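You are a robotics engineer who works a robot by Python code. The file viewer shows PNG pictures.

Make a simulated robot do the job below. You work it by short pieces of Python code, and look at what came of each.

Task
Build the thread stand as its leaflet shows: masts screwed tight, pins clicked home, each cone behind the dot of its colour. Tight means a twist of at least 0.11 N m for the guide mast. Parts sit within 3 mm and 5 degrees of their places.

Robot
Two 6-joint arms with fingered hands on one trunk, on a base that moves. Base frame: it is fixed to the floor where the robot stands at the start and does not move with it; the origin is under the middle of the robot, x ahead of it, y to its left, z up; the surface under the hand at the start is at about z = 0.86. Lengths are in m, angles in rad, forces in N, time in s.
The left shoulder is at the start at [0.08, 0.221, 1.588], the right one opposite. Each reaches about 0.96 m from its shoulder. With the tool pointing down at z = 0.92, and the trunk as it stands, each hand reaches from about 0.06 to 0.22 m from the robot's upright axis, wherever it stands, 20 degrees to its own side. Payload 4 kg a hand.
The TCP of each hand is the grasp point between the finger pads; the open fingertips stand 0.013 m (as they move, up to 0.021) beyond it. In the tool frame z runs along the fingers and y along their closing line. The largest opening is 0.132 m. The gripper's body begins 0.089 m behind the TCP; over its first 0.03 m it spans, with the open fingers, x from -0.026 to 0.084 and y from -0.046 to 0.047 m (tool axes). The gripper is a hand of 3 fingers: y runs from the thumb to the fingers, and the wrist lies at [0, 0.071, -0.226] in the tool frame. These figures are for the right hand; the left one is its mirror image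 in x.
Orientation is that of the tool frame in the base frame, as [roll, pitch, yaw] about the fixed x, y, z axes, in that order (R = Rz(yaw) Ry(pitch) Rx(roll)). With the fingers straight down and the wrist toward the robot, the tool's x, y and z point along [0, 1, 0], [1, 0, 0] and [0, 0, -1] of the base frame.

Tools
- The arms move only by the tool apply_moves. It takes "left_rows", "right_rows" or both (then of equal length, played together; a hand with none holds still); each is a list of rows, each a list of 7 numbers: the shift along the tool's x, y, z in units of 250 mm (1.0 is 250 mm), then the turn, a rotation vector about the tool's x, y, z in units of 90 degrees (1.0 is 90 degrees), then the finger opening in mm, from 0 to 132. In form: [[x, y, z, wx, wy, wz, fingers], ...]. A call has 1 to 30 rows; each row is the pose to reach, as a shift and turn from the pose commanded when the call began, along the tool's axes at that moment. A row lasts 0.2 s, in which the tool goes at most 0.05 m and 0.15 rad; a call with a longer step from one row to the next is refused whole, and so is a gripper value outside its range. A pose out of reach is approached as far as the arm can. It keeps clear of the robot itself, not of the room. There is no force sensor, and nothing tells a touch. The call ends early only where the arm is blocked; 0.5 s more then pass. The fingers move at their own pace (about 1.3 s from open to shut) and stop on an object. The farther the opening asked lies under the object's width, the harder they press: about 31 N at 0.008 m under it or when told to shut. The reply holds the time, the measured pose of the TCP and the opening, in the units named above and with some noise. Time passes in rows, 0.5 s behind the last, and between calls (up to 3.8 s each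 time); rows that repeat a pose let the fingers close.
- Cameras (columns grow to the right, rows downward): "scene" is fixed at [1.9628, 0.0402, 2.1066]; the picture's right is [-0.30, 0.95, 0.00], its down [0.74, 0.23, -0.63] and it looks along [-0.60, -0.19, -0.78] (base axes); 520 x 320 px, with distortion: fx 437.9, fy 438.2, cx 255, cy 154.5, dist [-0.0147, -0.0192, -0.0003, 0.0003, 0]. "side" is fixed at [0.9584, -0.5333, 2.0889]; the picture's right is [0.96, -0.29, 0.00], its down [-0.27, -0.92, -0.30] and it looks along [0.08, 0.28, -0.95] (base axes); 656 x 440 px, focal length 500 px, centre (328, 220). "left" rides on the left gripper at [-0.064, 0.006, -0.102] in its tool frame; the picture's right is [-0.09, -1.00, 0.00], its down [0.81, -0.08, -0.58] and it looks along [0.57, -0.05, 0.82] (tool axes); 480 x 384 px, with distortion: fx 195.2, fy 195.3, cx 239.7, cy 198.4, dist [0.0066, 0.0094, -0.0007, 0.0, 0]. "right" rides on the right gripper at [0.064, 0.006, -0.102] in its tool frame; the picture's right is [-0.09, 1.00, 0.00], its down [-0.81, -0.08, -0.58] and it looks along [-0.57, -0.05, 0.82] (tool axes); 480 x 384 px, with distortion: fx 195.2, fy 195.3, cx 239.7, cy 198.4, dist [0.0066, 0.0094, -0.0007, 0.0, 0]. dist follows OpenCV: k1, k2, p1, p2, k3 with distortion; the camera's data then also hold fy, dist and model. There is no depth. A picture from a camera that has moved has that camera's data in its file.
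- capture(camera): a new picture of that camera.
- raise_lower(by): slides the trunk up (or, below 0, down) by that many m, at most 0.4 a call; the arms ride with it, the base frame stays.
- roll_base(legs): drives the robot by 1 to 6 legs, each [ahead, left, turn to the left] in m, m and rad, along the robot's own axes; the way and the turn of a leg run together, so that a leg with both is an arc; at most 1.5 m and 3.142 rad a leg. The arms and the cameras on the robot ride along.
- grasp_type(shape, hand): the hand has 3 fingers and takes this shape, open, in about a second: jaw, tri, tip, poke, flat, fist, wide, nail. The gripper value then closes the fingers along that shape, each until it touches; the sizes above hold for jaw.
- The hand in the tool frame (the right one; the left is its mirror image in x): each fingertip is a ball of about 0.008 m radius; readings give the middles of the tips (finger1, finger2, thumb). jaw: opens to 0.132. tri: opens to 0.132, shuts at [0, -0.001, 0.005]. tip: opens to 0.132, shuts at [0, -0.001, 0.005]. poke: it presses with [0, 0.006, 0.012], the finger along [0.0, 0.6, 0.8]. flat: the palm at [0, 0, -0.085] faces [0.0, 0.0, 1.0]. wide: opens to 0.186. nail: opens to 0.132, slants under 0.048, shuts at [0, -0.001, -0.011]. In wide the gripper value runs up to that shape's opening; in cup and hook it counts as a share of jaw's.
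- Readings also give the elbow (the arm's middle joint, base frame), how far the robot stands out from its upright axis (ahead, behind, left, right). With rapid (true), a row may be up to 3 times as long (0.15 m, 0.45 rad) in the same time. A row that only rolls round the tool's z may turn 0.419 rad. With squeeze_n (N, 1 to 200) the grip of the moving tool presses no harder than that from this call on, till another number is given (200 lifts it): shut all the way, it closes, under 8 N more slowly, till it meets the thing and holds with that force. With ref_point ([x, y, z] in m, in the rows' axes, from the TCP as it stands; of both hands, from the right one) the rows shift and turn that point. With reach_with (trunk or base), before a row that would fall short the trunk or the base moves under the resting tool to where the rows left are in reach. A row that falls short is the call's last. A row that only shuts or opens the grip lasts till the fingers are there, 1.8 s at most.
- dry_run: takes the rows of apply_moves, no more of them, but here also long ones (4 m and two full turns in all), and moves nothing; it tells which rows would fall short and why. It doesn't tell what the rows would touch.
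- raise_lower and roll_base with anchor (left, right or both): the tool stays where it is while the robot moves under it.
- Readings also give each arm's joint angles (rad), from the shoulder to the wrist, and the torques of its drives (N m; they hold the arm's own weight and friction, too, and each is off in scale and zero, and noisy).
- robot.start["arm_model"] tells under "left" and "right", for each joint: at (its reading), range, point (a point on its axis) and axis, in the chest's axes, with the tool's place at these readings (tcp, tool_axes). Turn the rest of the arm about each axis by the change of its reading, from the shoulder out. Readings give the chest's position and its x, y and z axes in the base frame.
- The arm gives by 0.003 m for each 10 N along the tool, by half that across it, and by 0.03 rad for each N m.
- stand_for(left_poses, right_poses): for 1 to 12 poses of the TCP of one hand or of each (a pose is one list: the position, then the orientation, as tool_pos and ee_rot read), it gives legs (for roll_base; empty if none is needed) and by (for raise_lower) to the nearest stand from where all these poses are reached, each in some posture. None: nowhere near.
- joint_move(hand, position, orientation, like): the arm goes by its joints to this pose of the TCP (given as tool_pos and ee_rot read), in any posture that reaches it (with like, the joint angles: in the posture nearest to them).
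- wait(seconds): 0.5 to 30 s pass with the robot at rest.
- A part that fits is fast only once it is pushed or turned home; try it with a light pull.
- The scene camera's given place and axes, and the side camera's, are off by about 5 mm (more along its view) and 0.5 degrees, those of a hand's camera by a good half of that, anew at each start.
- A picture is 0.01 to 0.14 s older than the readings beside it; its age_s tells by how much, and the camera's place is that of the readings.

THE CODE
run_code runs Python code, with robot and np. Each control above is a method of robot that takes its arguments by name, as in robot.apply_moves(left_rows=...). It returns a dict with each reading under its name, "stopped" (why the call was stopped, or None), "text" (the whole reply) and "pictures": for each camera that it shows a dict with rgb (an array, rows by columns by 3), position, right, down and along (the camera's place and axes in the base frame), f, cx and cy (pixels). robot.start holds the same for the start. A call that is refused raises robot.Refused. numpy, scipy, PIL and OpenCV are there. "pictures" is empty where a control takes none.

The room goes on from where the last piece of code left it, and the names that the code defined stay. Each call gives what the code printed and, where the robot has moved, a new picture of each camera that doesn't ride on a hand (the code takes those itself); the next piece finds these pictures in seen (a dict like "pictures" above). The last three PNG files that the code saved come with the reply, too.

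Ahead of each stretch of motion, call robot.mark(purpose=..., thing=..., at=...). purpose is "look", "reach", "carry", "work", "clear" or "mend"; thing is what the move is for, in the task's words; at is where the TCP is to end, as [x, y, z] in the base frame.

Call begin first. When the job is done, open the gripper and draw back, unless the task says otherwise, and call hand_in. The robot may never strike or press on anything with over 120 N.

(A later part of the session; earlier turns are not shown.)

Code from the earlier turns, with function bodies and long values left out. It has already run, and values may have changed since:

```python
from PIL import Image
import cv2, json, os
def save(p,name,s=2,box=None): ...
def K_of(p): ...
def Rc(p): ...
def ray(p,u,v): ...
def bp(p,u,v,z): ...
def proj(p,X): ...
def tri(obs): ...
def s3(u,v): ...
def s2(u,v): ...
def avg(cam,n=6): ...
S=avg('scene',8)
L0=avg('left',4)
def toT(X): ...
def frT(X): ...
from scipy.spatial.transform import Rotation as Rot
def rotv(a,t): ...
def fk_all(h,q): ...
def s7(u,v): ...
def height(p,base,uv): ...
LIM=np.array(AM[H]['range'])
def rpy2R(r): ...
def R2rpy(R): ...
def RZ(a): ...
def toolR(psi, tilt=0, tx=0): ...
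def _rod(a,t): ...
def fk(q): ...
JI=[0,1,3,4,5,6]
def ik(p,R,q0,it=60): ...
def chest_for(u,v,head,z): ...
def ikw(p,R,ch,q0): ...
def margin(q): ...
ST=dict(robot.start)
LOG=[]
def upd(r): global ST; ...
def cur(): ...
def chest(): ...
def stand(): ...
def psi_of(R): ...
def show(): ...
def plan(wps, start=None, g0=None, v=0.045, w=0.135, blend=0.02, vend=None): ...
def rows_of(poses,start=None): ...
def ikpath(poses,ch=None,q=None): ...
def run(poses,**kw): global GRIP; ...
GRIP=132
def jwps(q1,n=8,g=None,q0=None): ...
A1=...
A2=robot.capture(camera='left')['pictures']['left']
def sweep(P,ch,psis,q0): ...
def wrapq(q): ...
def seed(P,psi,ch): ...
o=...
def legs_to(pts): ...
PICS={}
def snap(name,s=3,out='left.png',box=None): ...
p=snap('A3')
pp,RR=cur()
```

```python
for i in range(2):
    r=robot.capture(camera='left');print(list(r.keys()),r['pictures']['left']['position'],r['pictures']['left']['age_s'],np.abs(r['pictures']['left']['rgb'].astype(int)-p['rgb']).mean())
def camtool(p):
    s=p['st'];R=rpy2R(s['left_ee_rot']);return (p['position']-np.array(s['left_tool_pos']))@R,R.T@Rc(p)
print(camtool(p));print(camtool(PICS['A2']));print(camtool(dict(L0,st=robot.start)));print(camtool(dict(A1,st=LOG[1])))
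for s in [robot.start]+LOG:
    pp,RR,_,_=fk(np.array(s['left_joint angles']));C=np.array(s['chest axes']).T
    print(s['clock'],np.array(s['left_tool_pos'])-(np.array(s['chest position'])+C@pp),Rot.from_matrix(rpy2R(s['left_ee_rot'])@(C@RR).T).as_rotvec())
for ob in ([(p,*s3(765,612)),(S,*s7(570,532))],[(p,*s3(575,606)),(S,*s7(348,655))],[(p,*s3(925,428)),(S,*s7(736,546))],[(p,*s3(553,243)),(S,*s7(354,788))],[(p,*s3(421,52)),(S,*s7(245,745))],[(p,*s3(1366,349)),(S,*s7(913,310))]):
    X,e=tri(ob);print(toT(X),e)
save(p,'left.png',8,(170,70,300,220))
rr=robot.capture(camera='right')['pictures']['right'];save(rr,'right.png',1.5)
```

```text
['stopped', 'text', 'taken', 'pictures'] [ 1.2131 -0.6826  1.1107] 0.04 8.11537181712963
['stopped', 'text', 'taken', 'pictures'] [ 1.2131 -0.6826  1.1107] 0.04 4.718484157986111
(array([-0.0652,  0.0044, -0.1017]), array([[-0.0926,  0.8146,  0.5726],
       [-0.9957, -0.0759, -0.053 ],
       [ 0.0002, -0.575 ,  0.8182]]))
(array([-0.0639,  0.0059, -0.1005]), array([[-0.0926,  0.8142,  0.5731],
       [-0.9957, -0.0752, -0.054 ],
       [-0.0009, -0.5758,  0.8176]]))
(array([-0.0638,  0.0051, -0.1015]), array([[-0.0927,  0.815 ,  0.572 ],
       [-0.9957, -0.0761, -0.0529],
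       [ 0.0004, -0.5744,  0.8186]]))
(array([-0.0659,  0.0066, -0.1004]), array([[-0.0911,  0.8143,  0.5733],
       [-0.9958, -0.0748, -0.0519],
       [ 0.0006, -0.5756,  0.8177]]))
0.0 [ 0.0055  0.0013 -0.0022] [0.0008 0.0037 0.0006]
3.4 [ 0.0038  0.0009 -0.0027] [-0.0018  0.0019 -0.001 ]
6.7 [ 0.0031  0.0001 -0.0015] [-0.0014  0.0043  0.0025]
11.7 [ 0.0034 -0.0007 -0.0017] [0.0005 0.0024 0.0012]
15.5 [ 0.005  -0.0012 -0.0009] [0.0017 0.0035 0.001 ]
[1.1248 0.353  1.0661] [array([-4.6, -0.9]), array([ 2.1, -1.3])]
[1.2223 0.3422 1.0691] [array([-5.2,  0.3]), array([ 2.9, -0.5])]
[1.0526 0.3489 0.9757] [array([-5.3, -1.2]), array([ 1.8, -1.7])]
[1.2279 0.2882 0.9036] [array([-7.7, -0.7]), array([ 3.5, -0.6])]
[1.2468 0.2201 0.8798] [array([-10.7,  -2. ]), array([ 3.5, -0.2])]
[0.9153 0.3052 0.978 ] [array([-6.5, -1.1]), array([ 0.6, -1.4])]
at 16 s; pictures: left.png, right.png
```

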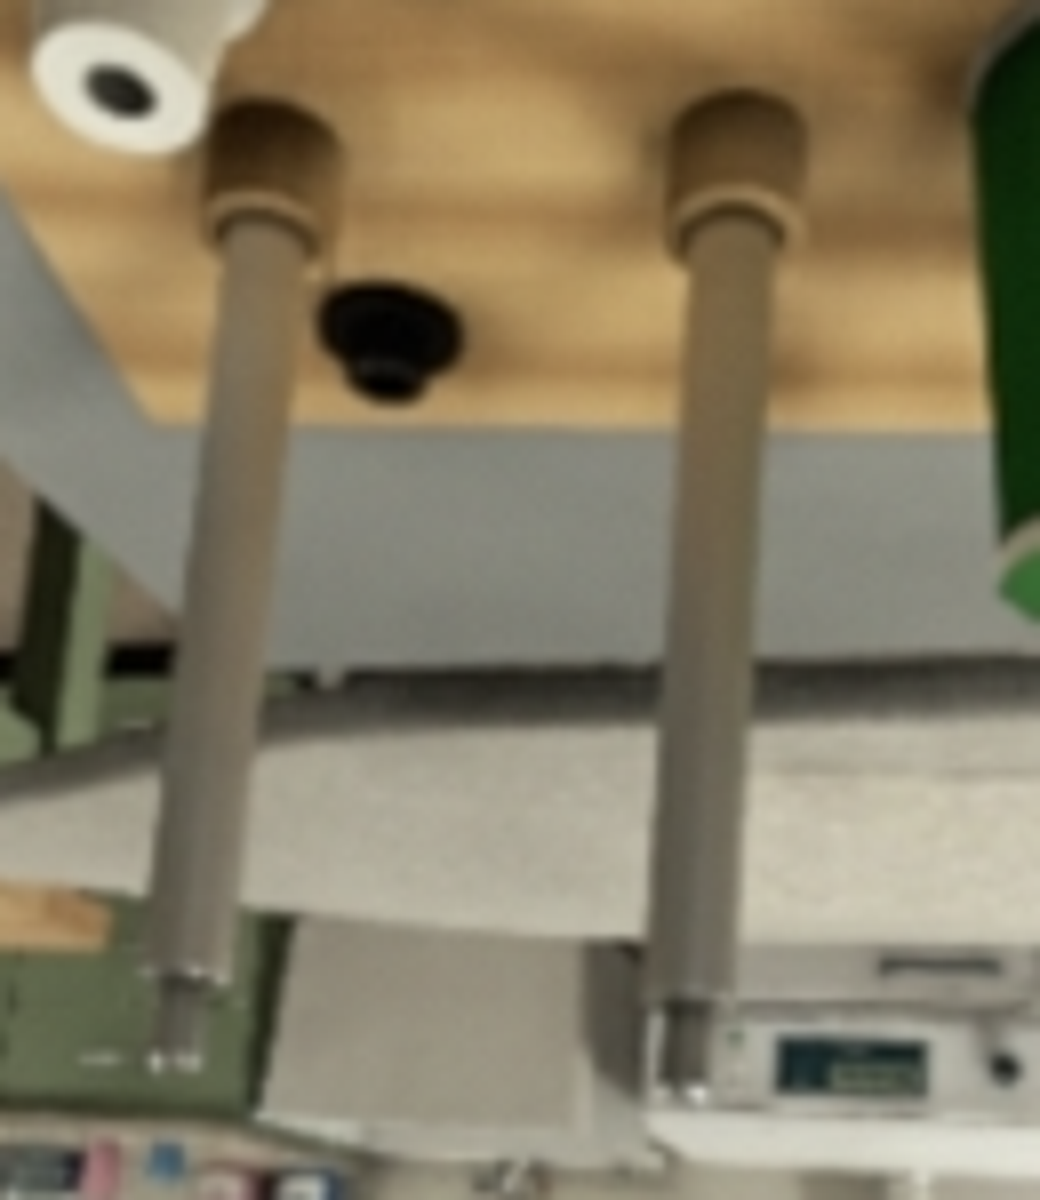

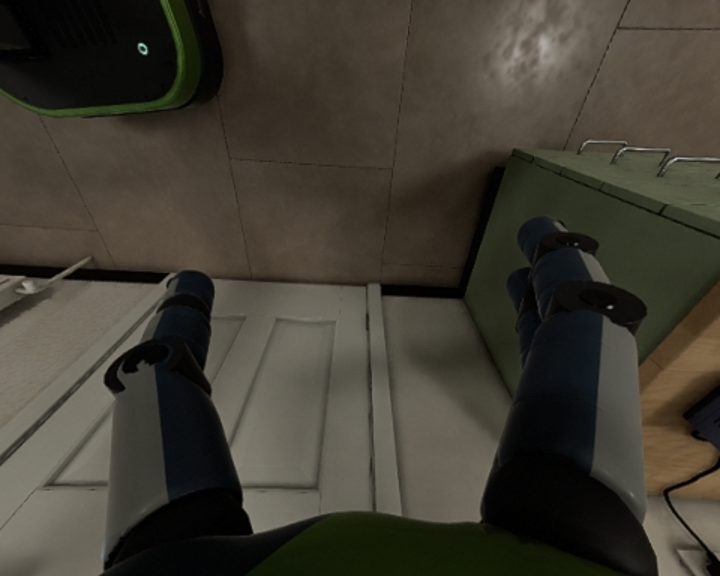

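```python
for q_ in (A1,A2,PICS['A3']): print(q_['position'],q_['along'],q_['right'])
print(toT(bp(rr,505/1.5,165/1.5,0)))
def snap(name,s=3,out='left.png',box=None,n=3):
    ps=[robot.capture(camera='left')['pictures']['left'] for i in range(n)]
    p=dict(ps[-1]);p['rgb']=np.mean([q['rgb'].astype(float) for q in ps],0).round().astype(np.uint8)
    p['st']={k:v for k,v in ST.items() if k not in('pictures','text')}
    PICS[name]=p
    if out: save(p,out,s,box)
    return p
def check(ps,label=''):
    Qs,E=ikpath(ps);m=min(margin(q) for q in Qs)
    print(label,'rows',len(ps),'ikerr %.4f'%E.max(),'margin %.2f'%m,'q4min %.2f'%Qs[:,3].min(),'qend',Qs[-1]);return E.max()<1e-3 and m>0.03
p=snap('A3',out=None)
ps=plan([(frT([1.115,0.28,1.135]),toolR(-35,12),100)])
check(ps)
ps2=plan([(frT([1.128,0.352,1.115]),toolR(-45,0),60)],start=ps[-1][:2]);check(ps+ps2)
```

```text
[-0.0055 -0.0372  1.109 ] [ 0.3971  0.9007 -0.1763] [-0.9177  0.3915 -0.0664]
[ 0.6625 -0.486   1.1093] [ 0.3955  0.9019 -0.1733] [-0.9184  0.39   -0.0659]
[ 1.2131 -0.6826  1.1107] [ 0.6473  0.7419 -0.175 ] [-0.7595  0.6472 -0.0651]
[ 1.9873 -0.7057  0.    ]
 rows 6 ikerr 0.0000 margin 0.20 q4min 1.83 qend [ 0.7652  0.22    0.      1.8336 -0.7299 -1.803  -1.722 ]
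 rows 10 ikerr 0.0000 margin 0.20 q4min 1.42 qend [ 0.8315  0.4689  0.      1.4165 -0.6873 -1.6867 -1.9247]
at 16 s; pictures: none, as the robot has not moved
```

```python
r=run(ps);show();snap('A4',2.5,'a.png')
ps2=plan([(frT([1.128,0.352,1.115]),toolR(-45,0),60)])
r=run(ps2);show();snap('A5',2.5,'b.png');print(ST['left_fingertips'])
```

```text
t 17.3 TCP(T) [1.1126 0.2799 1.1342] psi -35.0 z(T) [ 0.1205  0.1677 -0.9784] grip 0.1001 stand [ 0.839 -0.38   8.743] chest z 1.5879
  q [0.777, 0.211, 0.0, 1.852, -0.724, -1.803, -1.733] tau [2.3, 13.9, -0.76, 5.83, -0.63, 0.51, -0.06]
t 19.4 TCP(T) [1.1296 0.3527 1.1146] psi -45.0 z(T) [-0.0011 -0.0003 -1.    ] grip 0.0596 stand [ 0.839 -0.38   8.743] chest z 1.5865
  q [0.836, 0.463, 0.0, 1.436, -0.684, -1.691, -1.936] tau [1.83, 18.9, -0.24, 6.0, -0.79, 0.32, -0.02]
[[-0.0119, 0.038, 0.005], [0.0115, 0.0379, 0.0043], [-0.0002, -0.039, 0.0039]]
at 19 s; pictures: scene, side, a.png, b.png
```

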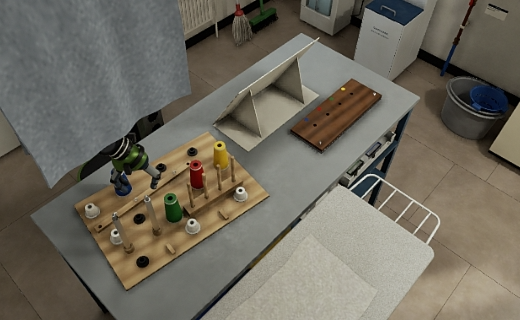

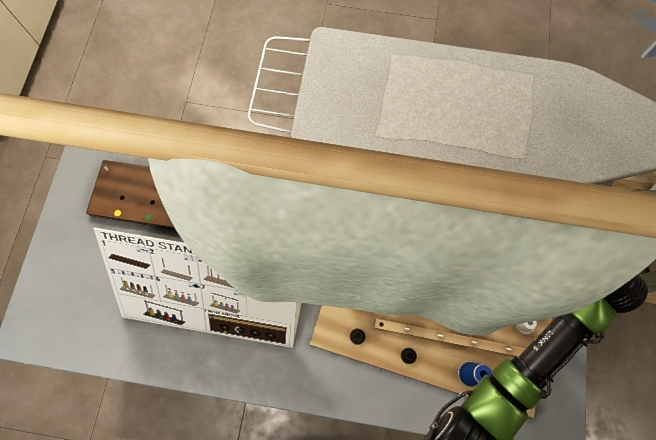

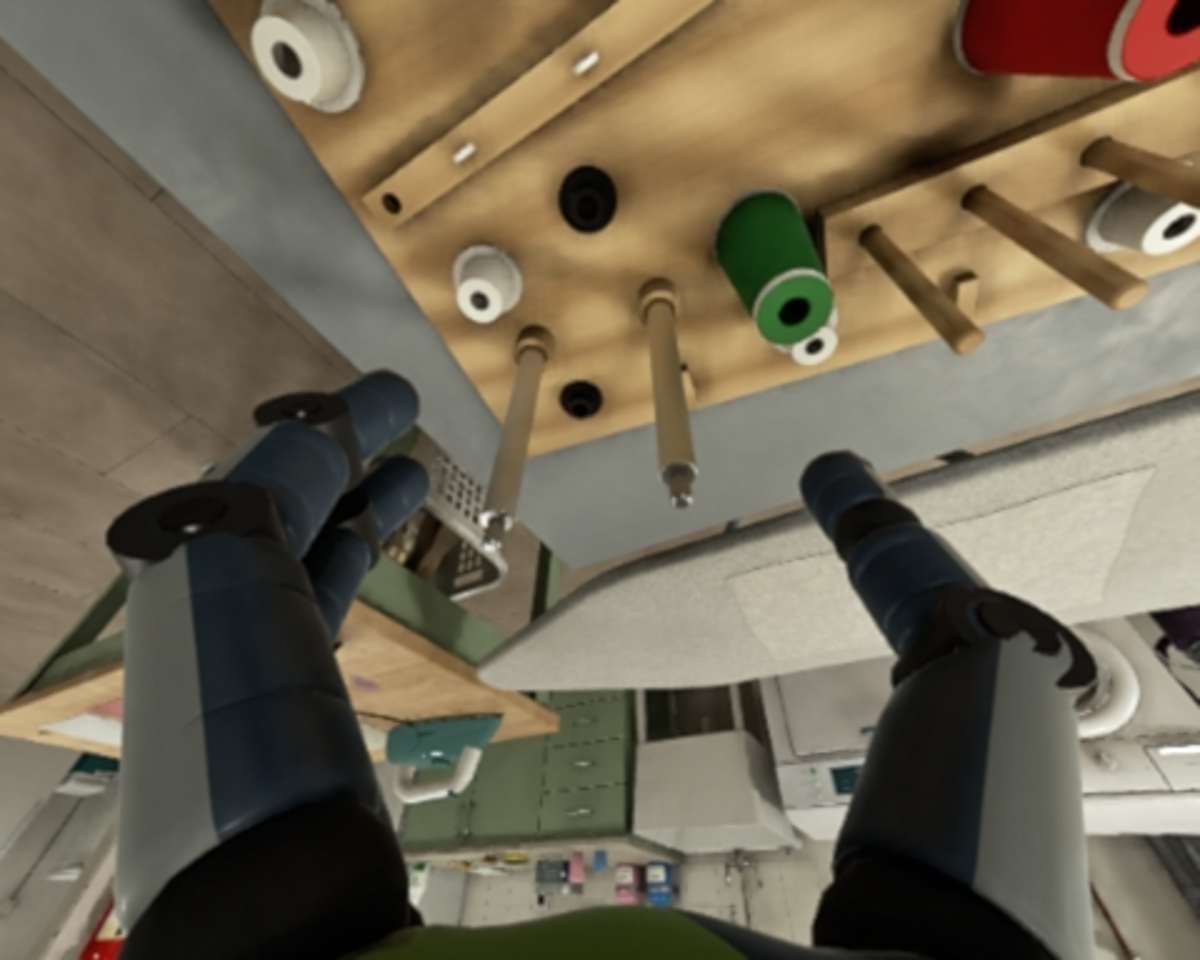

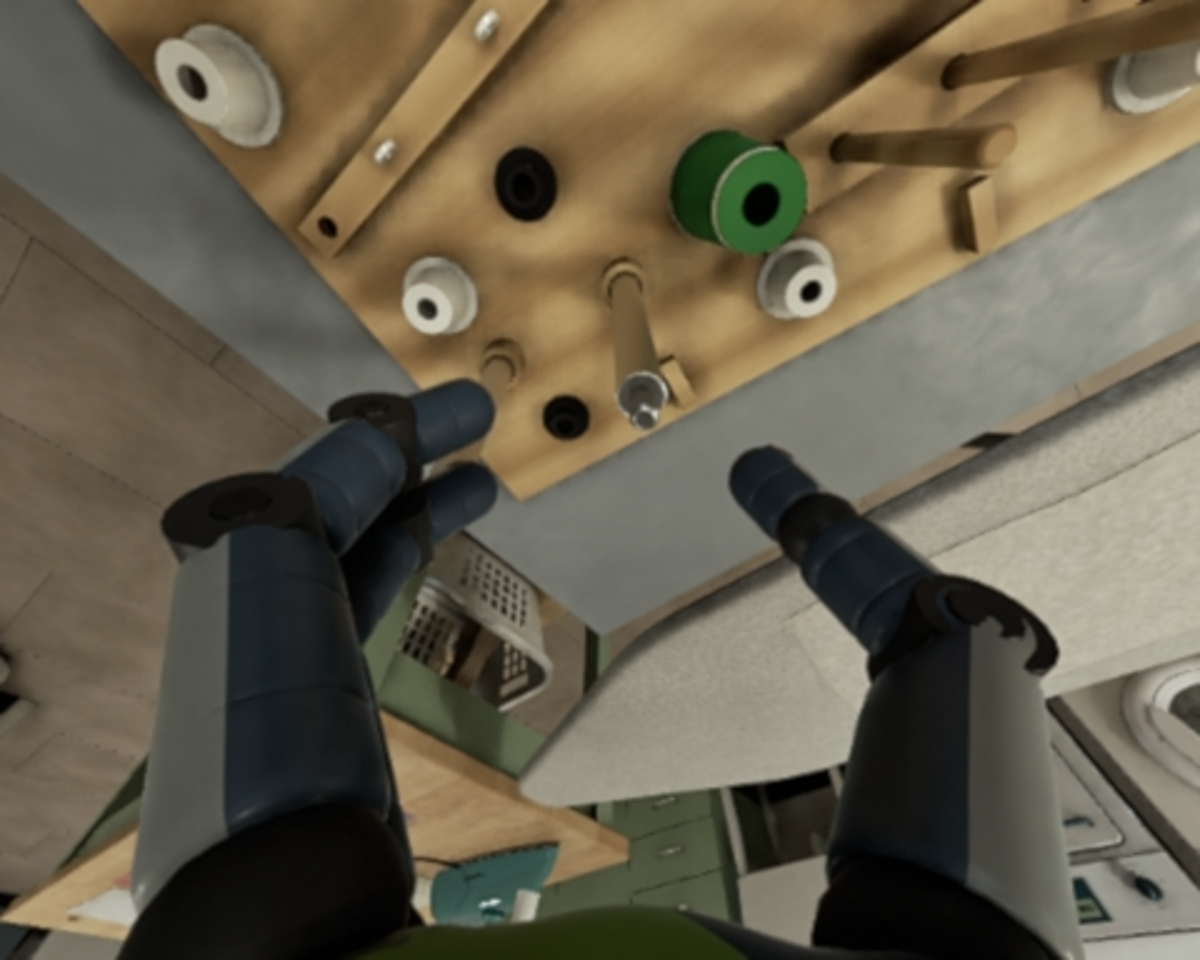

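```python
from scipy.optimize import least_squares
from scipy.ndimage import map_coordinates
from scipy.sparse import lil_matrix
def us(u,v,s,box=(0,0)): return (box[0]+(u+.5)/s-.5,box[1]+(v+.5)/s-.5)
# nominal mount
CT0=np.array([-0.064,0.006,-0.102]);_m=np.mean([camtool(PICS[k])[1] for k in PICS],0);_U,_,_Vt=np.linalg.svd(_m);CR0=_U@_Vt
print(CR0,np.mean([camtool(PICS[k])[0] for k in PICS],0))
def orth(M): U,_,Vt=np.linalg.svd(M);return U@Vt
def toolpose(p):
    # mean of the TCP reading and the pose that the camera's reading implies
    s=p['st'];R1=rpy2R(s['left_ee_rot']);R2=orth(Rc(p))@CR0.T;R=orth(R1+R2)
    return 0.5*(np.array(s['left_tool_pos'])+p['position']-R@CT0),R
def blob(p,u,v,r=5,ch=None,dark=True,it=3):
    im=p['rgb'].astype(float);g=im.mean(2) if ch is None else im[...,ch]
    if not dark: g=255-g
    for _ in range(it):
        yy,xx=np.mgrid[-r:r+.01:.25,-r:r+.01:.25];val=map_coordinates(g,[v+yy,u+xx],order=1,mode='nearest');rr=np.hypot(xx,yy)
        lo=np.percentile(val[rr<r*.5],10);hi=np.percentile(val[(rr>r*.8)&(rr<r)],30)
        w=np.clip(((hi+lo)/2-val)/(0.3*(hi-lo))+.5,0,1)*(rr<r)
        u+= (w*xx).sum()/w.sum();v+=(w*yy).sum()/w.sum()
    return u,v
OBS={}  # (pic,feature)->(u,v,sigma)
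def add(pic,name,u,v,s,r=None,ch=None,sig=0.3,box=(0,0),dark=True):
    uv=us(u,v,s,box)
    if r: 
        uv2=blob(PICS[pic],*uv,r,ch,dark)
        if np.hypot(uv2[0]-uv[0],uv2[1]-uv[1])>1.5: print('far',pic,name,uv,uv2)
        uv=uv2
    OBS[(pic,name)]=(*uv,sig)
add('A3','grn',925,428,3,6.5,1);add('A4','grn',794,312,2.5,9,1);add('A5','grn',761,203,2.5,11,1)
add('A3','w3',553,243,3,7);add('A4','w3',479,301,2.5,6);add('A5','w3',427,308,2.5,6)
add('A4','w4',286,61,2.5,10);add('A5','w4',192,82,2.5,10)
add('A4','w2',814,346,2.5,5.5);add('A5','w2',811,291,2.5,6.5)
add('A3','bar2',421,52,3,9,0);add('A4','bar2',391,203,2.5,6,0);add('A5','bar2',326,227,2.5,6,0)
add('A3','m1top',767,610,3,sig=1);add('A4','m1top',681,500,2.5,sig=1);add('A5','m1top',646,417,2.5,sig=1)
add('A3','m2top',575,606,3,sig=1);add('A4','m2top',492,543,2.5,sig=1)
add('A3','p4top',1047,526,3,sig=1);add('A4','p4top',968,342,2.5,sig=1);add('A5','p4top',999,145,2.5,sig=1)
add('A3','p3top',1169,530,3,sig=1);add('A4','p3top',1132,294,2.5,sig=1)
add('A3','trc',568,368,3,sig=.7);add('A4','trc',527,459,2.5,sig=.7);add('A5','trc',521,501,2.5,sig=.7)
sift=cv2.SIFT_create(contrastThreshold=0.02)
def feats(p):
    if 'kp' not in p:
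        g=cv2.cvtColor(p['rgb'],cv2.COLOR_RGB2GRAY);g=cv2.resize(g,None,fx=2,fy=2,interpolation=cv2.INTER_CUBIC)
        kp,de=sift.detectAndCompute(g,None);p['kp']=np.array([((k.pt[0]-0.25+.5)/2-.5,(k.pt[1]-0.25+.5)/2-.5) for k in kp]);p['de']=de
    return p['kp'],p['de']
def match(a,b,thr=2.5):
    ka,da=feats(PICS[a]);kb,db=feats(PICS[b]);n=0;done=set()
    for m in cv2.BFMatcher().knnMatch(da,db,k=2):
        if m[0].distance<0.7*m[1].distance:
            ua,ub=ka[m[0].queryIdx],kb[m[0].trainIdx]
            key=tuple(np.round(ua))
            if key in done or np.linalg.norm(ua-ub)<3: continue
            X,e=tri([(PICS[a],*ua),(PICS[b],*ub)])
            if np.abs(e).max()<thr and 0.15<(X-PICS[a]['position'])@PICS[a]['along']<8 and (X-PICS[b]['position'])@PICS[b]['along']>0.15:
                nm='s_%s_%s_%d'%(a,b,n);n+=1;done.add(key);OBS[(a,nm)]=(*ua,.5);OBS[(b,nm)]=(*ub,.5)
    print(a,b,n)
PICS['A1']=dict(A1,st=LOG[1])
for a,b in [('A1','A2'),('A2','A3'),('A3','A4'),('A4','A5'),('A3','A5')]: match(a,b)
KL,DL=K_of(PICS['A5'])
def pj(Xc):
    x=Xc[...,0]/Xc[...,2];y=Xc[...,1]/Xc[...,2];r2=x*x+y*y;k=1+DL[0]*r2+DL[1]*r2*r2
    return np.stack([KL[0,0]*(x*k+2*DL[2]*x*y+DL[3]*(r2+2*x*x))+KL[0,2],KL[1,1]*(y*k+DL[2]*(r2+2*y*y)+2*DL[3]*x*y)+KL[1,2]],-1)
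HE=np.zeros(6);PTS={};DP={}
def cam(name,corr=True):
    p=PICS[name];t,R=toolpose(p)
    if corr and name in DP: t=t+DP[name][:3];R=Rot.from_rotvec(DP[name][3:]).as_matrix()@R
    Rk=R@Rot.from_rotvec(HE[3:]).as_matrix()@CR0
    q=dict(p);q.update(position=t+R@(CT0+HE[:3]),right=Rk[:,0],down=Rk[:,1],along=Rk[:,2],t=t,R=R);return q
def bundle(verbose=True):
    global HE
    names=sorted({f for _,f in OBS if sum(1 for k in OBS if k[1]==f)>=2});ob=[(k,v) for k,v in OBS.items() if k[1] in set(names)]
    pics=sorted({k[0] for k,_ in ob});pi={n:i for i,n in enumerate(pics)};fi={n:i for i,n in enumerate(names)}
    I=np.array([pi[k[0]] for k,_ in ob]);F=np.array([fi[k[1]] for k,_ in ob]);UV=np.array([v[:2] for _,v in ob]);SG=np.array([v[2] for _,v in ob])
    tp=[toolpose(PICS[n]) for n in pics];T=np.array([t for t,_ in tp]);RR=np.array([R for _,R in tp]);cams={n:cam(n) for n in pics}
    X0=np.array([PTS[n] if n in PTS else tri([(cams[k[0]],*v[:2]) for k,v in ob if k[1]==n])[0] for n in names]);n=len(pics)
    pri=np.r_[[.003]*3,[.005]*3,np.tile([.0005]*3+[.0012]*3,n)]
    def res(x):
        he=x[:6];d=x[6:6+6*n].reshape(n,6);X=x[6+6*n:].reshape(-1,3)
        R=Rot.from_rotvec(d[:,3:]).as_matrix()@RR;c=T+d[:,:3]+R@(CT0+he[:3]);Rk=R@Rot.from_rotvec(he[3:]).as_matrix()@CR0
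        e=(pj(np.einsum('nij,ni->nj',Rk[I],X[F]-c[I]))-UV)/SG[:,None]
        e=e/(1+(e**2).sum(1,keepdims=True)/6)**.25
        return np.r_[e.ravel(),x[:6+6*n]/pri]
    x=np.r_[HE,np.concatenate([DP.get(k,np.zeros(6)) for k in pics]),X0.ravel()];m=len(ob);npar=len(x)
    for it in range(15):
        r0=res(x);J=np.zeros((len(r0),npar));h=1e-6
        for j in range(6+6*n): xx=x.copy();xx[j]+=h;J[:,j]=(res(xx)-r0)/h
        for j in range(3):
            xx=x.copy();xx[6+6*n+j::3]+=h;dr=((res(xx)-r0)/h)[:2*m]
            J[np.arange(2*m),6+6*n+3*np.repeat(F,2)+j]=dr
        A=J.T@J+np.eye(npar)*1.0;dx=-np.linalg.solve(A,J.T@r0);s=1
        while s>0.01 and (res(x+s*dx)**2).sum()>(r0**2).sum(): s/=2
        x=x+s*dx
        if (r0**2).sum()-(res(x)**2).sum()<1e-2: break
    C=np.sqrt(np.diag(np.linalg.inv(A)));HE=x[:6]
    for k in pics: DP[k]=x[6+6*pi[k]:12+6*pi[k]]
    for k in names: PTS[k]=x[6+6*n+3*fi[k]:9+6*n+3*fi[k]]
    e=res(x)[:2*m].reshape(-1,2)
    print('HE',HE,'sd',C[:6],'rms',np.sqrt((e**2).mean()).round(2),'prior rms',np.sqrt((res(x)[2*m+6:]**2).mean()).round(2))
    if verbose:
        for k in names:
            if not k.startswith('s_'): print(k,toT(PTS[k]),'sd',C[6+6*n+3*fi[k]:9+6*n+3*fi[k]],'res',np.abs(e[F==fi[k]]).max().round(1))
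bundle()
```

```text
[[-0.0918  0.8148  0.5724]
 [-0.9958 -0.0752 -0.0526]
 [ 0.0002 -0.5748  0.8183]] [-0.065   0.0055 -0.1014]
A1 A2 4
A2 A3 2
A3 A4 13
A4 A5 47
A3 A5 6
HE [-0.0017  0.0014  0.0009 -0.0036  0.0033 -0.0051] sd [0.0017 0.0027 0.0026 0.0026 0.0041 0.003 ] rms 0.69 prior rms 0.31
bar2 [1.2401 0.2241 0.8797] sd [0.0018 0.0023 0.0022] res 0.4
grn [1.047  0.3581 0.9716] sd [0.0022 0.0029 0.0019] res 0.5
m1top [1.1226 0.3672 1.064 ] sd [0.0021 0.0029 0.0024] res 0.9
m2top [1.2205 0.3506 1.0669] sd [0.0035 0.003  0.0026] res 0.1
p3top [0.9323 0.3907 1.0149] sd [0.0029 0.0047 0.0028] res 1.1
p4top [0.9872 0.3833 1.0148] sd [0.0026 0.0035 0.0023] res 0.5
trc [1.3032 0.4499 0.8649] sd [0.0037 0.0033 0.0039] res 0.7
w2 [1.0336 0.437  0.8942] sd [0.0022 0.0039 0.0038] res 0.8
w3 [1.2212 0.2926 0.9022] sd [0.0018 0.0024 0.0021] res 0.1
w4 [1.2259 0.1551 0.9019] sd [0.0019 0.0025 0.0026] res 0.6
at 19 s; pictures: none, as the robot has not moved
```

```python
def overlay(name,curves,s=6,box=None,out='a.png',c=None,gain=1.0):
    c=c or cam(name);box=box or (0,0,480,384)
    im=Image.fromarray(np.clip(255*(c['rgb']/255.)**(1/gain),0,255).astype(np.uint8)).crop(box);im=np.array(im.resize((int(im.width*s),int(im.height*s)),Image.BICUBIC))
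    for X in curves:
        uv=np.atleast_2d(proj(c,X));uv=((uv-np.array(box[:2])+.5)*s-.5)
        for a in uv:
            if abs(a).max()<1e4: cv2.circle(im,(int(round(a[0])),int(round(a[1]))),1,(255,0,255),-1)
    if out: Image.fromarray(im).save(out)
    return im
def ball(c,X,r,n=40):
    d=X-c['position'];D_=np.linalg.norm(d);d/=D_;a=np.cross(d,[0.3,0.5,0.1]);a/=np.linalg.norm(a);b=np.cross(d,a);t=np.linspace(0,2*np.pi,n,endpoint=False)[:,None]
    return X-d*r*r/D_+r*np.sqrt(1-(r/D_)**2)*(a*np.cos(t)+b*np.sin(t))
def circ(X,r,ax=(0,0,1),n=48):
    ax=np.array(ax,float);a=np.cross(ax,[1,0.1,0]);a/=np.linalg.norm(a);b=np.cross(ax,a);t=np.linspace(0,2*np.pi,n,endpoint=False)[:,None];return np.array(X)+r*(a*np.cos(t)+b*np.sin(t))
ims=[]
for nm in ['A4','A5']:
    c=cam(nm);tips=np.array(c['st']['left_fingertips']);print(tips)
    ims.append(overlay(nm,[ball(c,c['t']+c['R']@x,0.008) for x in tips],6,(120,130,370,230),None,gain=1.6))
Image.fromarray(np.vstack(ims)).save('a.png')
```

```text
[[-0.0125  0.0565  0.0054]
 [ 0.0113  0.0558  0.0064]
 [-0.0001 -0.0584  0.0047]]
[[-0.0119  0.038   0.005 ]
 [ 0.0115  0.0379  0.0043]
 [-0.0002 -0.039   0.0039]]
at 19 s; pictures: a.png
```

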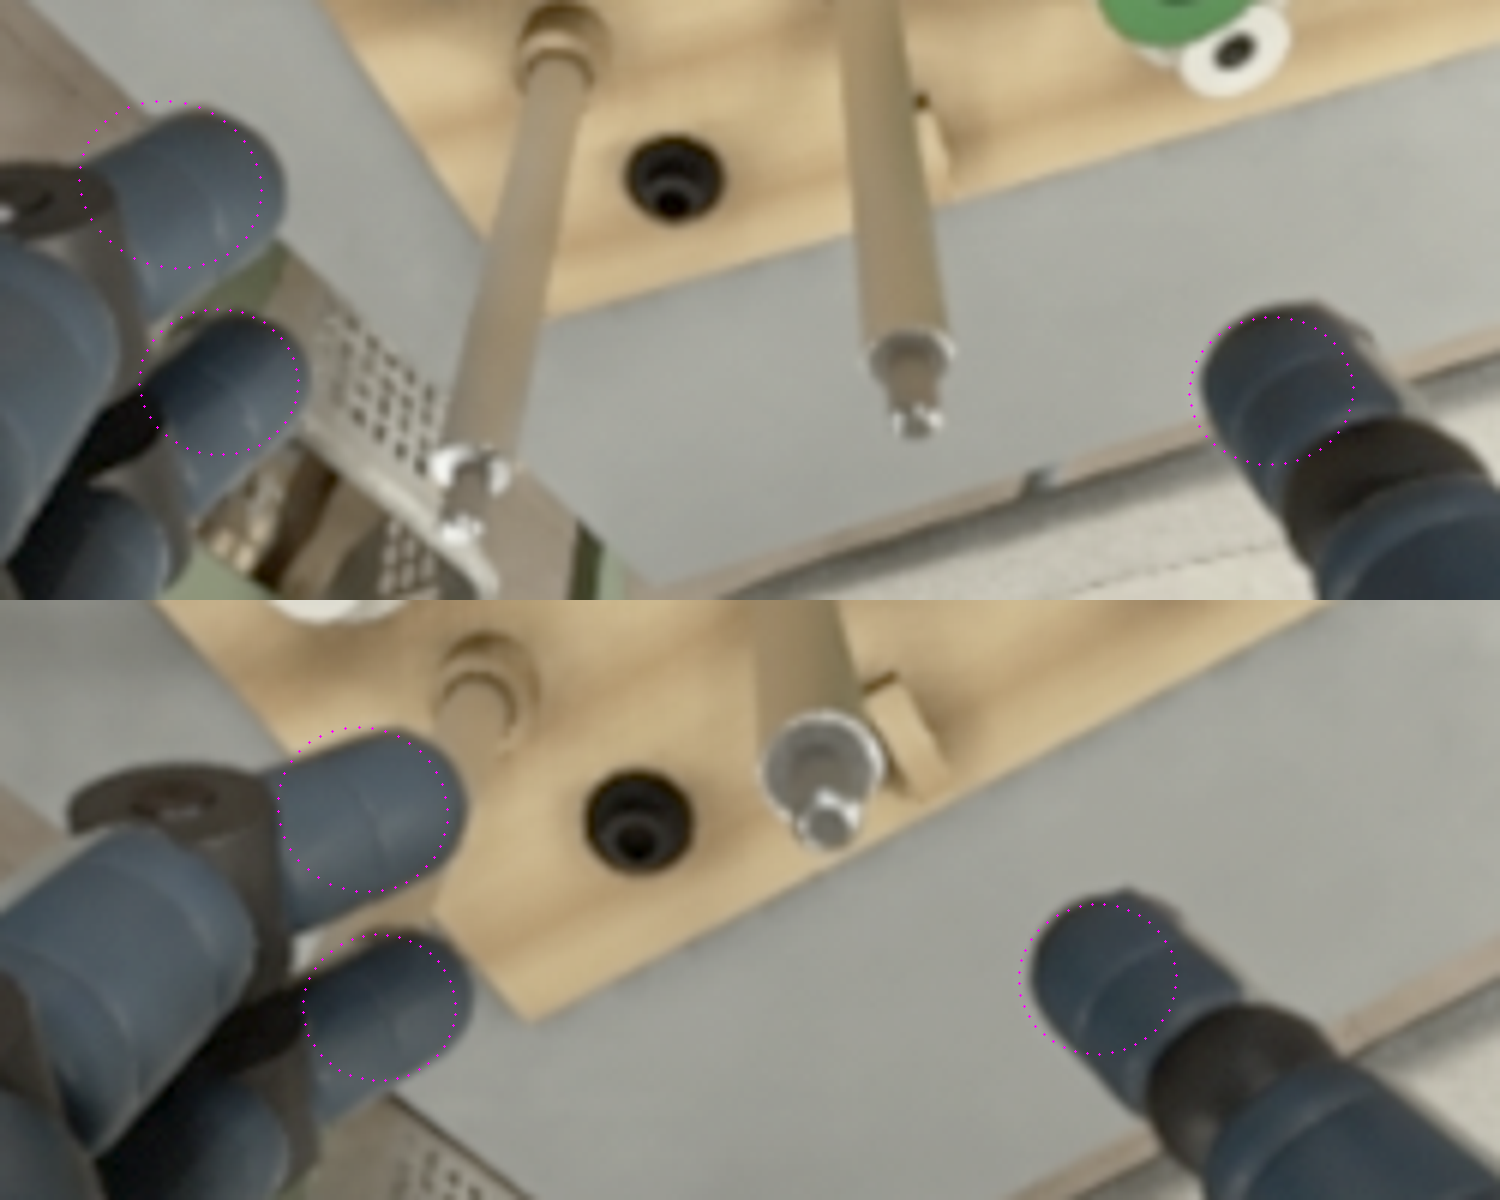

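```python
TIPOBS=[((-0.012,0.0562,0.0056),us(200,190,6,(120,130))),((0.012,0.0562,0.0056),us(235,384,6,(120,130))),((0,-0.0582,0.0044),us(1285,383,6,(120,130))),
        ((-0.012,0.038,0.005),us(384,210,6,(120,130))),((0.012,0.038,0.005),us(398,404,6,(120,130))),((0,-0.039,0.004),us(1110,372,6,(120,130)))]
import inspect
def tipres(he):
    Rk=Rot.from_rotvec(he[3:]).as_matrix()@CR0;X=np.array([a for a,_ in TIPOBS]);UV=np.array([b for _,b in TIPOBS])
    return ((pj((X-CT0-he[:3])@Rk)-UV)/1.0).ravel()
def bundle(verbose=True,only=None):
    global HE
    from collections import Counter
    cnt=Counter(f for _,f in OBS);names=sorted(f for f in cnt if cnt[f]>=2);ob=[(k,v) for k,v in OBS.items() if cnt[k[1]]>=2]
    pics=sorted({k[0] for k,_ in ob});pi={n:i for i,n in enumerate(pics)};fi={n:i for i,n in enumerate(names)}
    I=np.array([pi[k[0]] for k,_ in ob]);F=np.array([fi[k[1]] for k,_ in ob]);UV=np.array([v[:2] for _,v in ob]);SG=np.array([v[2] for _,v in ob])
    tp=[toolpose(PICS[n]) for n in pics];T=np.array([t for t,_ in tp]);RR=np.array([R for _,R in tp]);cams={n:cam(n) for n in pics}
    X0=np.array([PTS[n] if n in PTS else tri([(cams[k[0]],*v[:2]) for k,v in ob if k[1]==n])[0] for n in names]);n=len(pics)
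    pri=np.r_[[.003]*3,[.005]*3,np.tile([.0005]*3+[.0011]*3,n)]
    def res(x):
        he=x[:6];d=x[6:6+6*n].reshape(n,6);X=x[6+6*n:].reshape(-1,3)
        R=Rot.from_rotvec(d[:,3:]).as_matrix()@RR;c=T+d[:,:3]+R@(CT0+he[:3]);Rk=R@Rot.from_rotvec(he[3:]).as_matrix()@CR0
        e=(pj(np.einsum('nij,ni->nj',Rk[I],X[F]-c[I]))-UV)/SG[:,None]
        e=e/(1+(e**2).sum(1,keepdims=True)/6)**.25
        return np.r_[e.ravel(),x[:6+6*n]/pri,tipres(he)]
    x=np.r_[HE,np.concatenate([DP.get(k,np.zeros(6)) for k in pics]),X0.ravel()];m=len(ob);npar=len(x)
    for it in range(15):
        r0=res(x);J=np.zeros((len(r0),npar));h=1e-6
        for j in range(6+6*n): xx=x.copy();xx[j]+=h;J[:,j]=(res(xx)-r0)/h
        for j in range(3):
            xx=x.copy();xx[6+6*n+j::3]+=h;dr=((res(xx)-r0)/h)[:2*m]
            J[np.arange(2*m),6+6*n+3*np.repeat(F,2)+j]=dr
        A=J.T@J+np.eye(npar)*1.0;dx=-np.linalg.solve(A,J.T@r0);s=1
        while s>0.01 and (res(x+s*dx)**2).sum()>(r0**2).sum(): s/=2
        x=x+s*dx
        if (r0**2).sum()-(res(x)**2).sum()<1e-2: break
    C=np.sqrt(np.diag(np.linalg.inv(A)));HE=x[:6]
    for k in pics: DP[k]=x[6+6*pi[k]:12+6*pi[k]]
    for k in names: PTS[k]=x[6+6*n+3*fi[k]:9+6*n+3*fi[k]]
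    e=res(x)[:2*m].reshape(-1,2)
    print('HE',HE,'sd',C[:6],'rms',np.sqrt((e**2).mean()).round(2),'prior rms',np.sqrt((res(x)[2*m+6:2*m+6+6*n]**2).mean()).round(2),'tips',np.abs(tipres(HE)).max().round(1))
    if verbose:
        for k in names:
            if not k.startswith('s_') and (only is None or k in only): print(k,toT(PTS[k]),'sd',C[6+6*n+3*fi[k]:9+6*n+3*fi[k]],'res',np.abs(e[F==fi[k]]).max().round(1))
bundle();print(tipres(HE))
def rodcurves(c,top,ax,r,L,n=25):
    top=np.array(top);ax=np.array(ax,float)/np.linalg.norm(ax);d=top-c['position'];dp=d-(d@ax)*ax;D_=np.linalg.norm(dp);e1=dp/D_;e2=np.cross(ax,e1)
    s=np.linspace(0,L,n)[:,None];o=-e1*r*r/D_;w=r*np.sqrt(1-(r/D_)**2)
    return [top+o+e2*w+ax*s,top+o-e2*w+ax*s,circ(top,r,ax,24),circ(top+ax*L,r,ax,24)]
m=PTS['m1top'];ims=[]
for nm,box in [('A3',(235,70,285,220)),('A4',(240,90,290,240)),('A5',(228,70,278,220))]:
    c=cam(nm);ims.append(overlay(nm,rodcurves(c,m-[0,0,.015],[0,0,-1],0.008,0.18)+rodcurves(c,m,[0,0,-1],0.004,0.015,3),7,box,None))
Image.fromarray(np.hstack(ims)).save('a.png')
```

```text
HE [-0.0014  0.0031  0.0002 -0.0037  0.0037 -0.0039] sd [0.0006 0.0005 0.0006 0.0024 0.0036 0.0027] rms 0.69 prior rms 0.32 tips 0.8
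bar2 [1.2414 0.223  0.8806] sd [0.001  0.0008 0.0012] res 0.4
grn [1.0487 0.3571 0.9726] sd [0.0007 0.0008 0.001 ] res 0.7
m1top [1.1242 0.366  1.0649] sd [0.0012 0.0012 0.0017] res 0.9
m2top [1.2222 0.3495 1.0677] sd [0.0031 0.0018 0.002 ] res 0.2
p3top [0.9342 0.3897 1.016 ] sd [0.0012 0.0033 0.0023] res 1.1
p4top [0.989  0.3823 1.0159] sd [0.0009 0.0016 0.0017] res 0.6
trc [1.3048 0.4486 0.8658] sd [0.0032 0.0019 0.0034] res 0.7
w2 [1.0354 0.4358 0.8955] sd [0.001  0.002  0.0033] res 0.8
w3 [1.2227 0.2915 0.9032] sd [0.0009 0.0008 0.0012] res 0.1
w4 [1.2272 0.1541 0.9028] sd [0.0011 0.0011 0.0019] res 0.6
[-0.108  -0.695  -0.0908  0.4114 -0.4019  0.7512  0.0671 -0.7743  0.2576 -0.1692  0.1197  0.5279]
at 19 s; pictures: a.png
```

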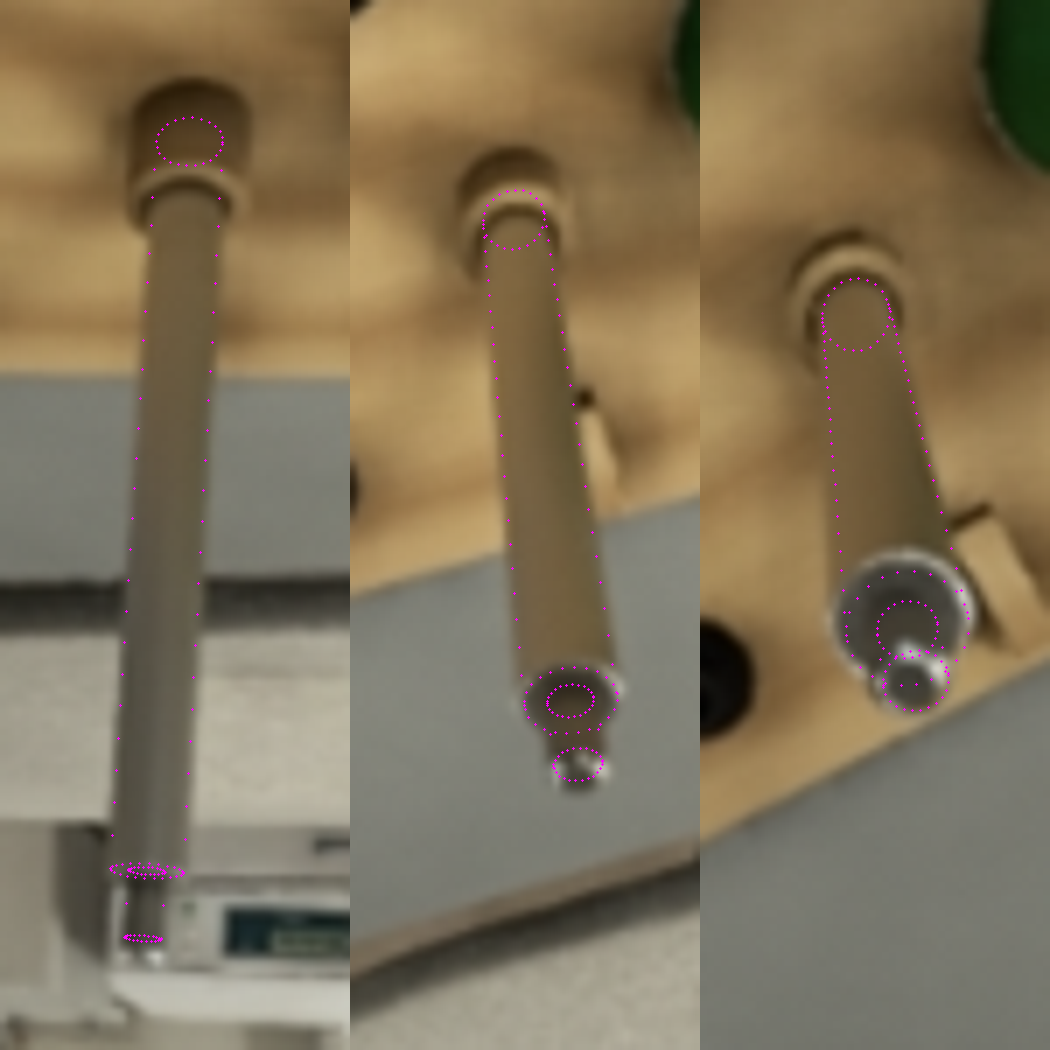

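```python
for nm,box,a,b in [('A3',(235,70),(150,877),(142,955)),('A4',(240,90),(222,700),(228,772)),('A5',(228,70),(203,618),(210,684))]:
    add(nm,'m1sh',*a,7,box=box,sig=.6);add(nm,'m1top',*b,7,box=box,sig=.6)
bundle(only=['m1sh','m1top'])
c=cam('A5');print((0.5*(PTS['m1sh']+PTS['m1top'])-c['t'])@c['R'],toT(c['t']))
```

```text
HE [-0.0015  0.0031  0.0002 -0.0038  0.0038 -0.0038] sd [0.0006 0.0005 0.0006 0.0024 0.0035 0.0025] rms 0.68 prior rms 0.32 tips 0.8
m1sh [1.1231 0.3637 1.052 ] sd [0.0008 0.0008 0.0012] res 0.4
m1top [1.1239 0.3642 1.0687] sd [0.0008 0.0008 0.0012] res 0.4
[ 0.005  -0.0121  0.0541] [1.1285 0.3519 1.1145]
at 19 s; pictures: none, as the robot has not moved
```

```python
def tp_now(p=None):
    return toolpose(p)
def grip(g,sq=None,n=1):
    global GRIP
    kw={} if sq is None else dict(squeeze_n=sq)
    r=upd(robot.apply_moves(left_rows=[[0,0,0,0,0,0,g]]*n,**kw));GRIP=g;return r
def run(poses,st=None,tail=None,**kw):
    # st: best estimate of the commanded pose at the start; tail: grip value of a last row that only works the fingers
    global GRIP,CMD
    st=st or cur();poses=list(poses)
    if tail is not None: poses.append((poses[-1][0],poses[-1][1],tail))
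    for i in range(0,len(poses),30):
        ch=poses[i:i+30]
        r=upd(robot.apply_moves(left_rows=rows_of(ch,st),**kw)); GRIP=ch[-1][2]; st=ch[-1][:2];CMD=st
        if r['stopped'] or 'short' in r['text']: print(r['text']); break
    return r
c=cam('A5');st=(c['t'],c['R']);Rg=toolR(-45)
g=frT([1.1233,0.3638,1.035])-0.002*Rg[:,1]
ps=plan([(g+[0,0,0.04],Rg,45),(g,Rg,40)],start=st,v=0.03)
check(ps)
r=run(ps,st,tail=0,squeeze_n=20);show();print(ST['left_fingertips'])
p=snap('A6',2.5,'a.png');print(toT(toolpose(p)[0]),toT(g))
```

```text
rows 4 ikerr 0.0000 margin 0.35 q4min 1.19 qend [ 0.8542  0.468   0.      1.1893 -0.681  -1.495  -1.7978]
t 23.0 TCP(T) [1.1221 0.3662 1.036 ] psi -45.0 z(T) [ 0.0003  0.0011 -1.    ] grip 0.0087 stand [ 0.839 -0.38   8.743] chest z 1.5865
  q [0.86, 0.459, 0.0, 1.21, -0.675, -1.497, -1.81] tau [2.82, 18.84, -0.36, 7.12, -0.86, 0.27, -0.1]
[[-0.0131, 0.0107, 0.0049], [0.0126, 0.0137, 0.0045], [0.0004, -0.0109, 0.0033]]
[1.1219 0.3654 1.036 ] [1.1219 0.3652 1.035 ]
at 23 s; pictures: scene, side, a.png
```

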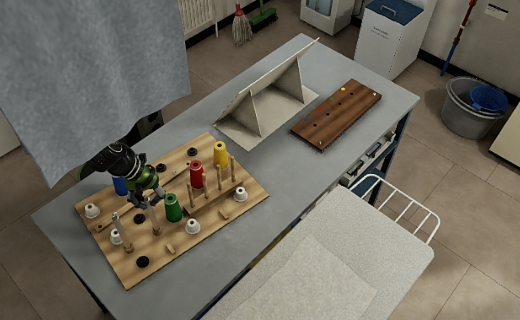

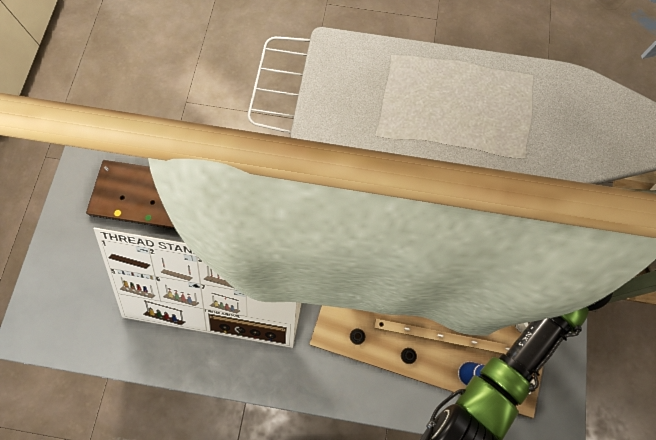

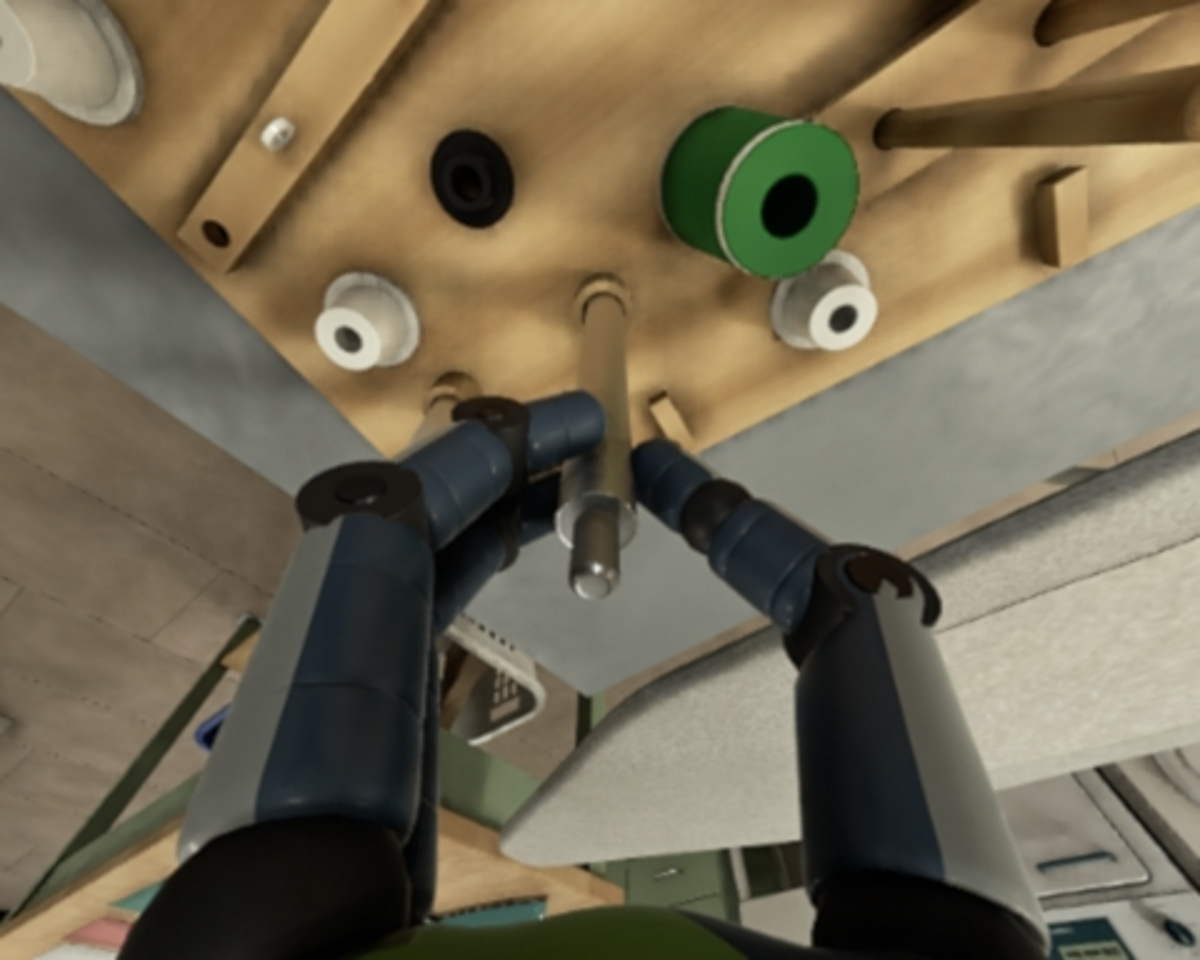

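```python
add('A6','grn',789,205,2.5,15,1);add('A6','w3',348,339,2.5,8);add('A6','w2',843,318,2.5,8);add('A6','bar2',215,233,2.5,8,0)
match('A5','A6');bundle(only=['grn','w3','w2','bar2'])
g0=CMD[0];Rg=CMD[1]
u0,v0,h0=stand()
tgt=frT([u0+0.05,v0+0.803,1.205])
ps=plan([(g0+[0,0,0.05],Rg,0),(g0+[0,0,0.16]+0.2*(tgt-g0)*[1,1,0],toolR(-40),0),(tgt,toolR(-15),0)],start=CMD,v=0.04)
if check(ps):
    robot.mark(purpose='carry',thing='guide mast',at=list(map(float,frT([0.139,0.498,1.055]))))
    print(np.array([toT(p[0]) for p in ps]))
    r=run(ps,CMD);show();print(ST['left_fingertips']);p=snap('A7',2.5,'a.png')
```

```text
A5 A6 69
HE [-0.0016  0.0031  0.0003 -0.0034  0.0051 -0.0033] sd [0.0006 0.0004 0.0006 0.0021 0.0033 0.0024] rms 0.67 prior rms 0.39 tips 0.7
bar2 [1.2419 0.2235 0.8801] sd [0.0008 0.0007 0.001 ] res 0.5
grn [1.0488 0.3574 0.9727] sd [0.0006 0.0006 0.0009] res 0.7
w2 [1.0355 0.4362 0.8966] sd [0.0008 0.0019 0.0032] res 1.2
w3 [1.223  0.292  0.9029] sd [0.0008 0.0007 0.001 ] res 0.2
 rows 10 ikerr 0.0000 margin 0.12 q4min 1.25 qend [ 1.2775  0.5907  0.      1.4933 -0.7355 -1.8825 -2.0015]
[[1.1219 0.3652 1.0569]
 [1.117  0.3664 1.0961]
 [1.1017 0.3702 1.1327]
 [1.0862 0.374  1.1692]
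 [1.0608 0.3803 1.1955]
 [1.0222 0.3898 1.1978]
 [0.9836 0.3993 1.1999]
 [0.945  0.4088 1.202 ]
 [0.9064 0.4184 1.2041]
 [0.889  0.4226 1.205 ]]
t 26.1 TCP(T) [0.8896 0.4214 1.2059] psi -15.0 z(T) [ 0.      0.0062 -1.    ] grip 0.008 stand [ 0.839 -0.38   8.743] chest z 1.5875
  q [1.283, 0.581, 0.0, 1.513, -0.733, -1.883, -2.005] tau [2.03, 20.01, 0.28, 6.77, -0.79, 0.51, 0.02]
[[-0.0123, 0.0098, 0.0059], [0.0126, 0.0137, 0.0045], [-0.0004, -0.0101, 0.003]]
at 26 s; pictures: scene, side, a.png
```

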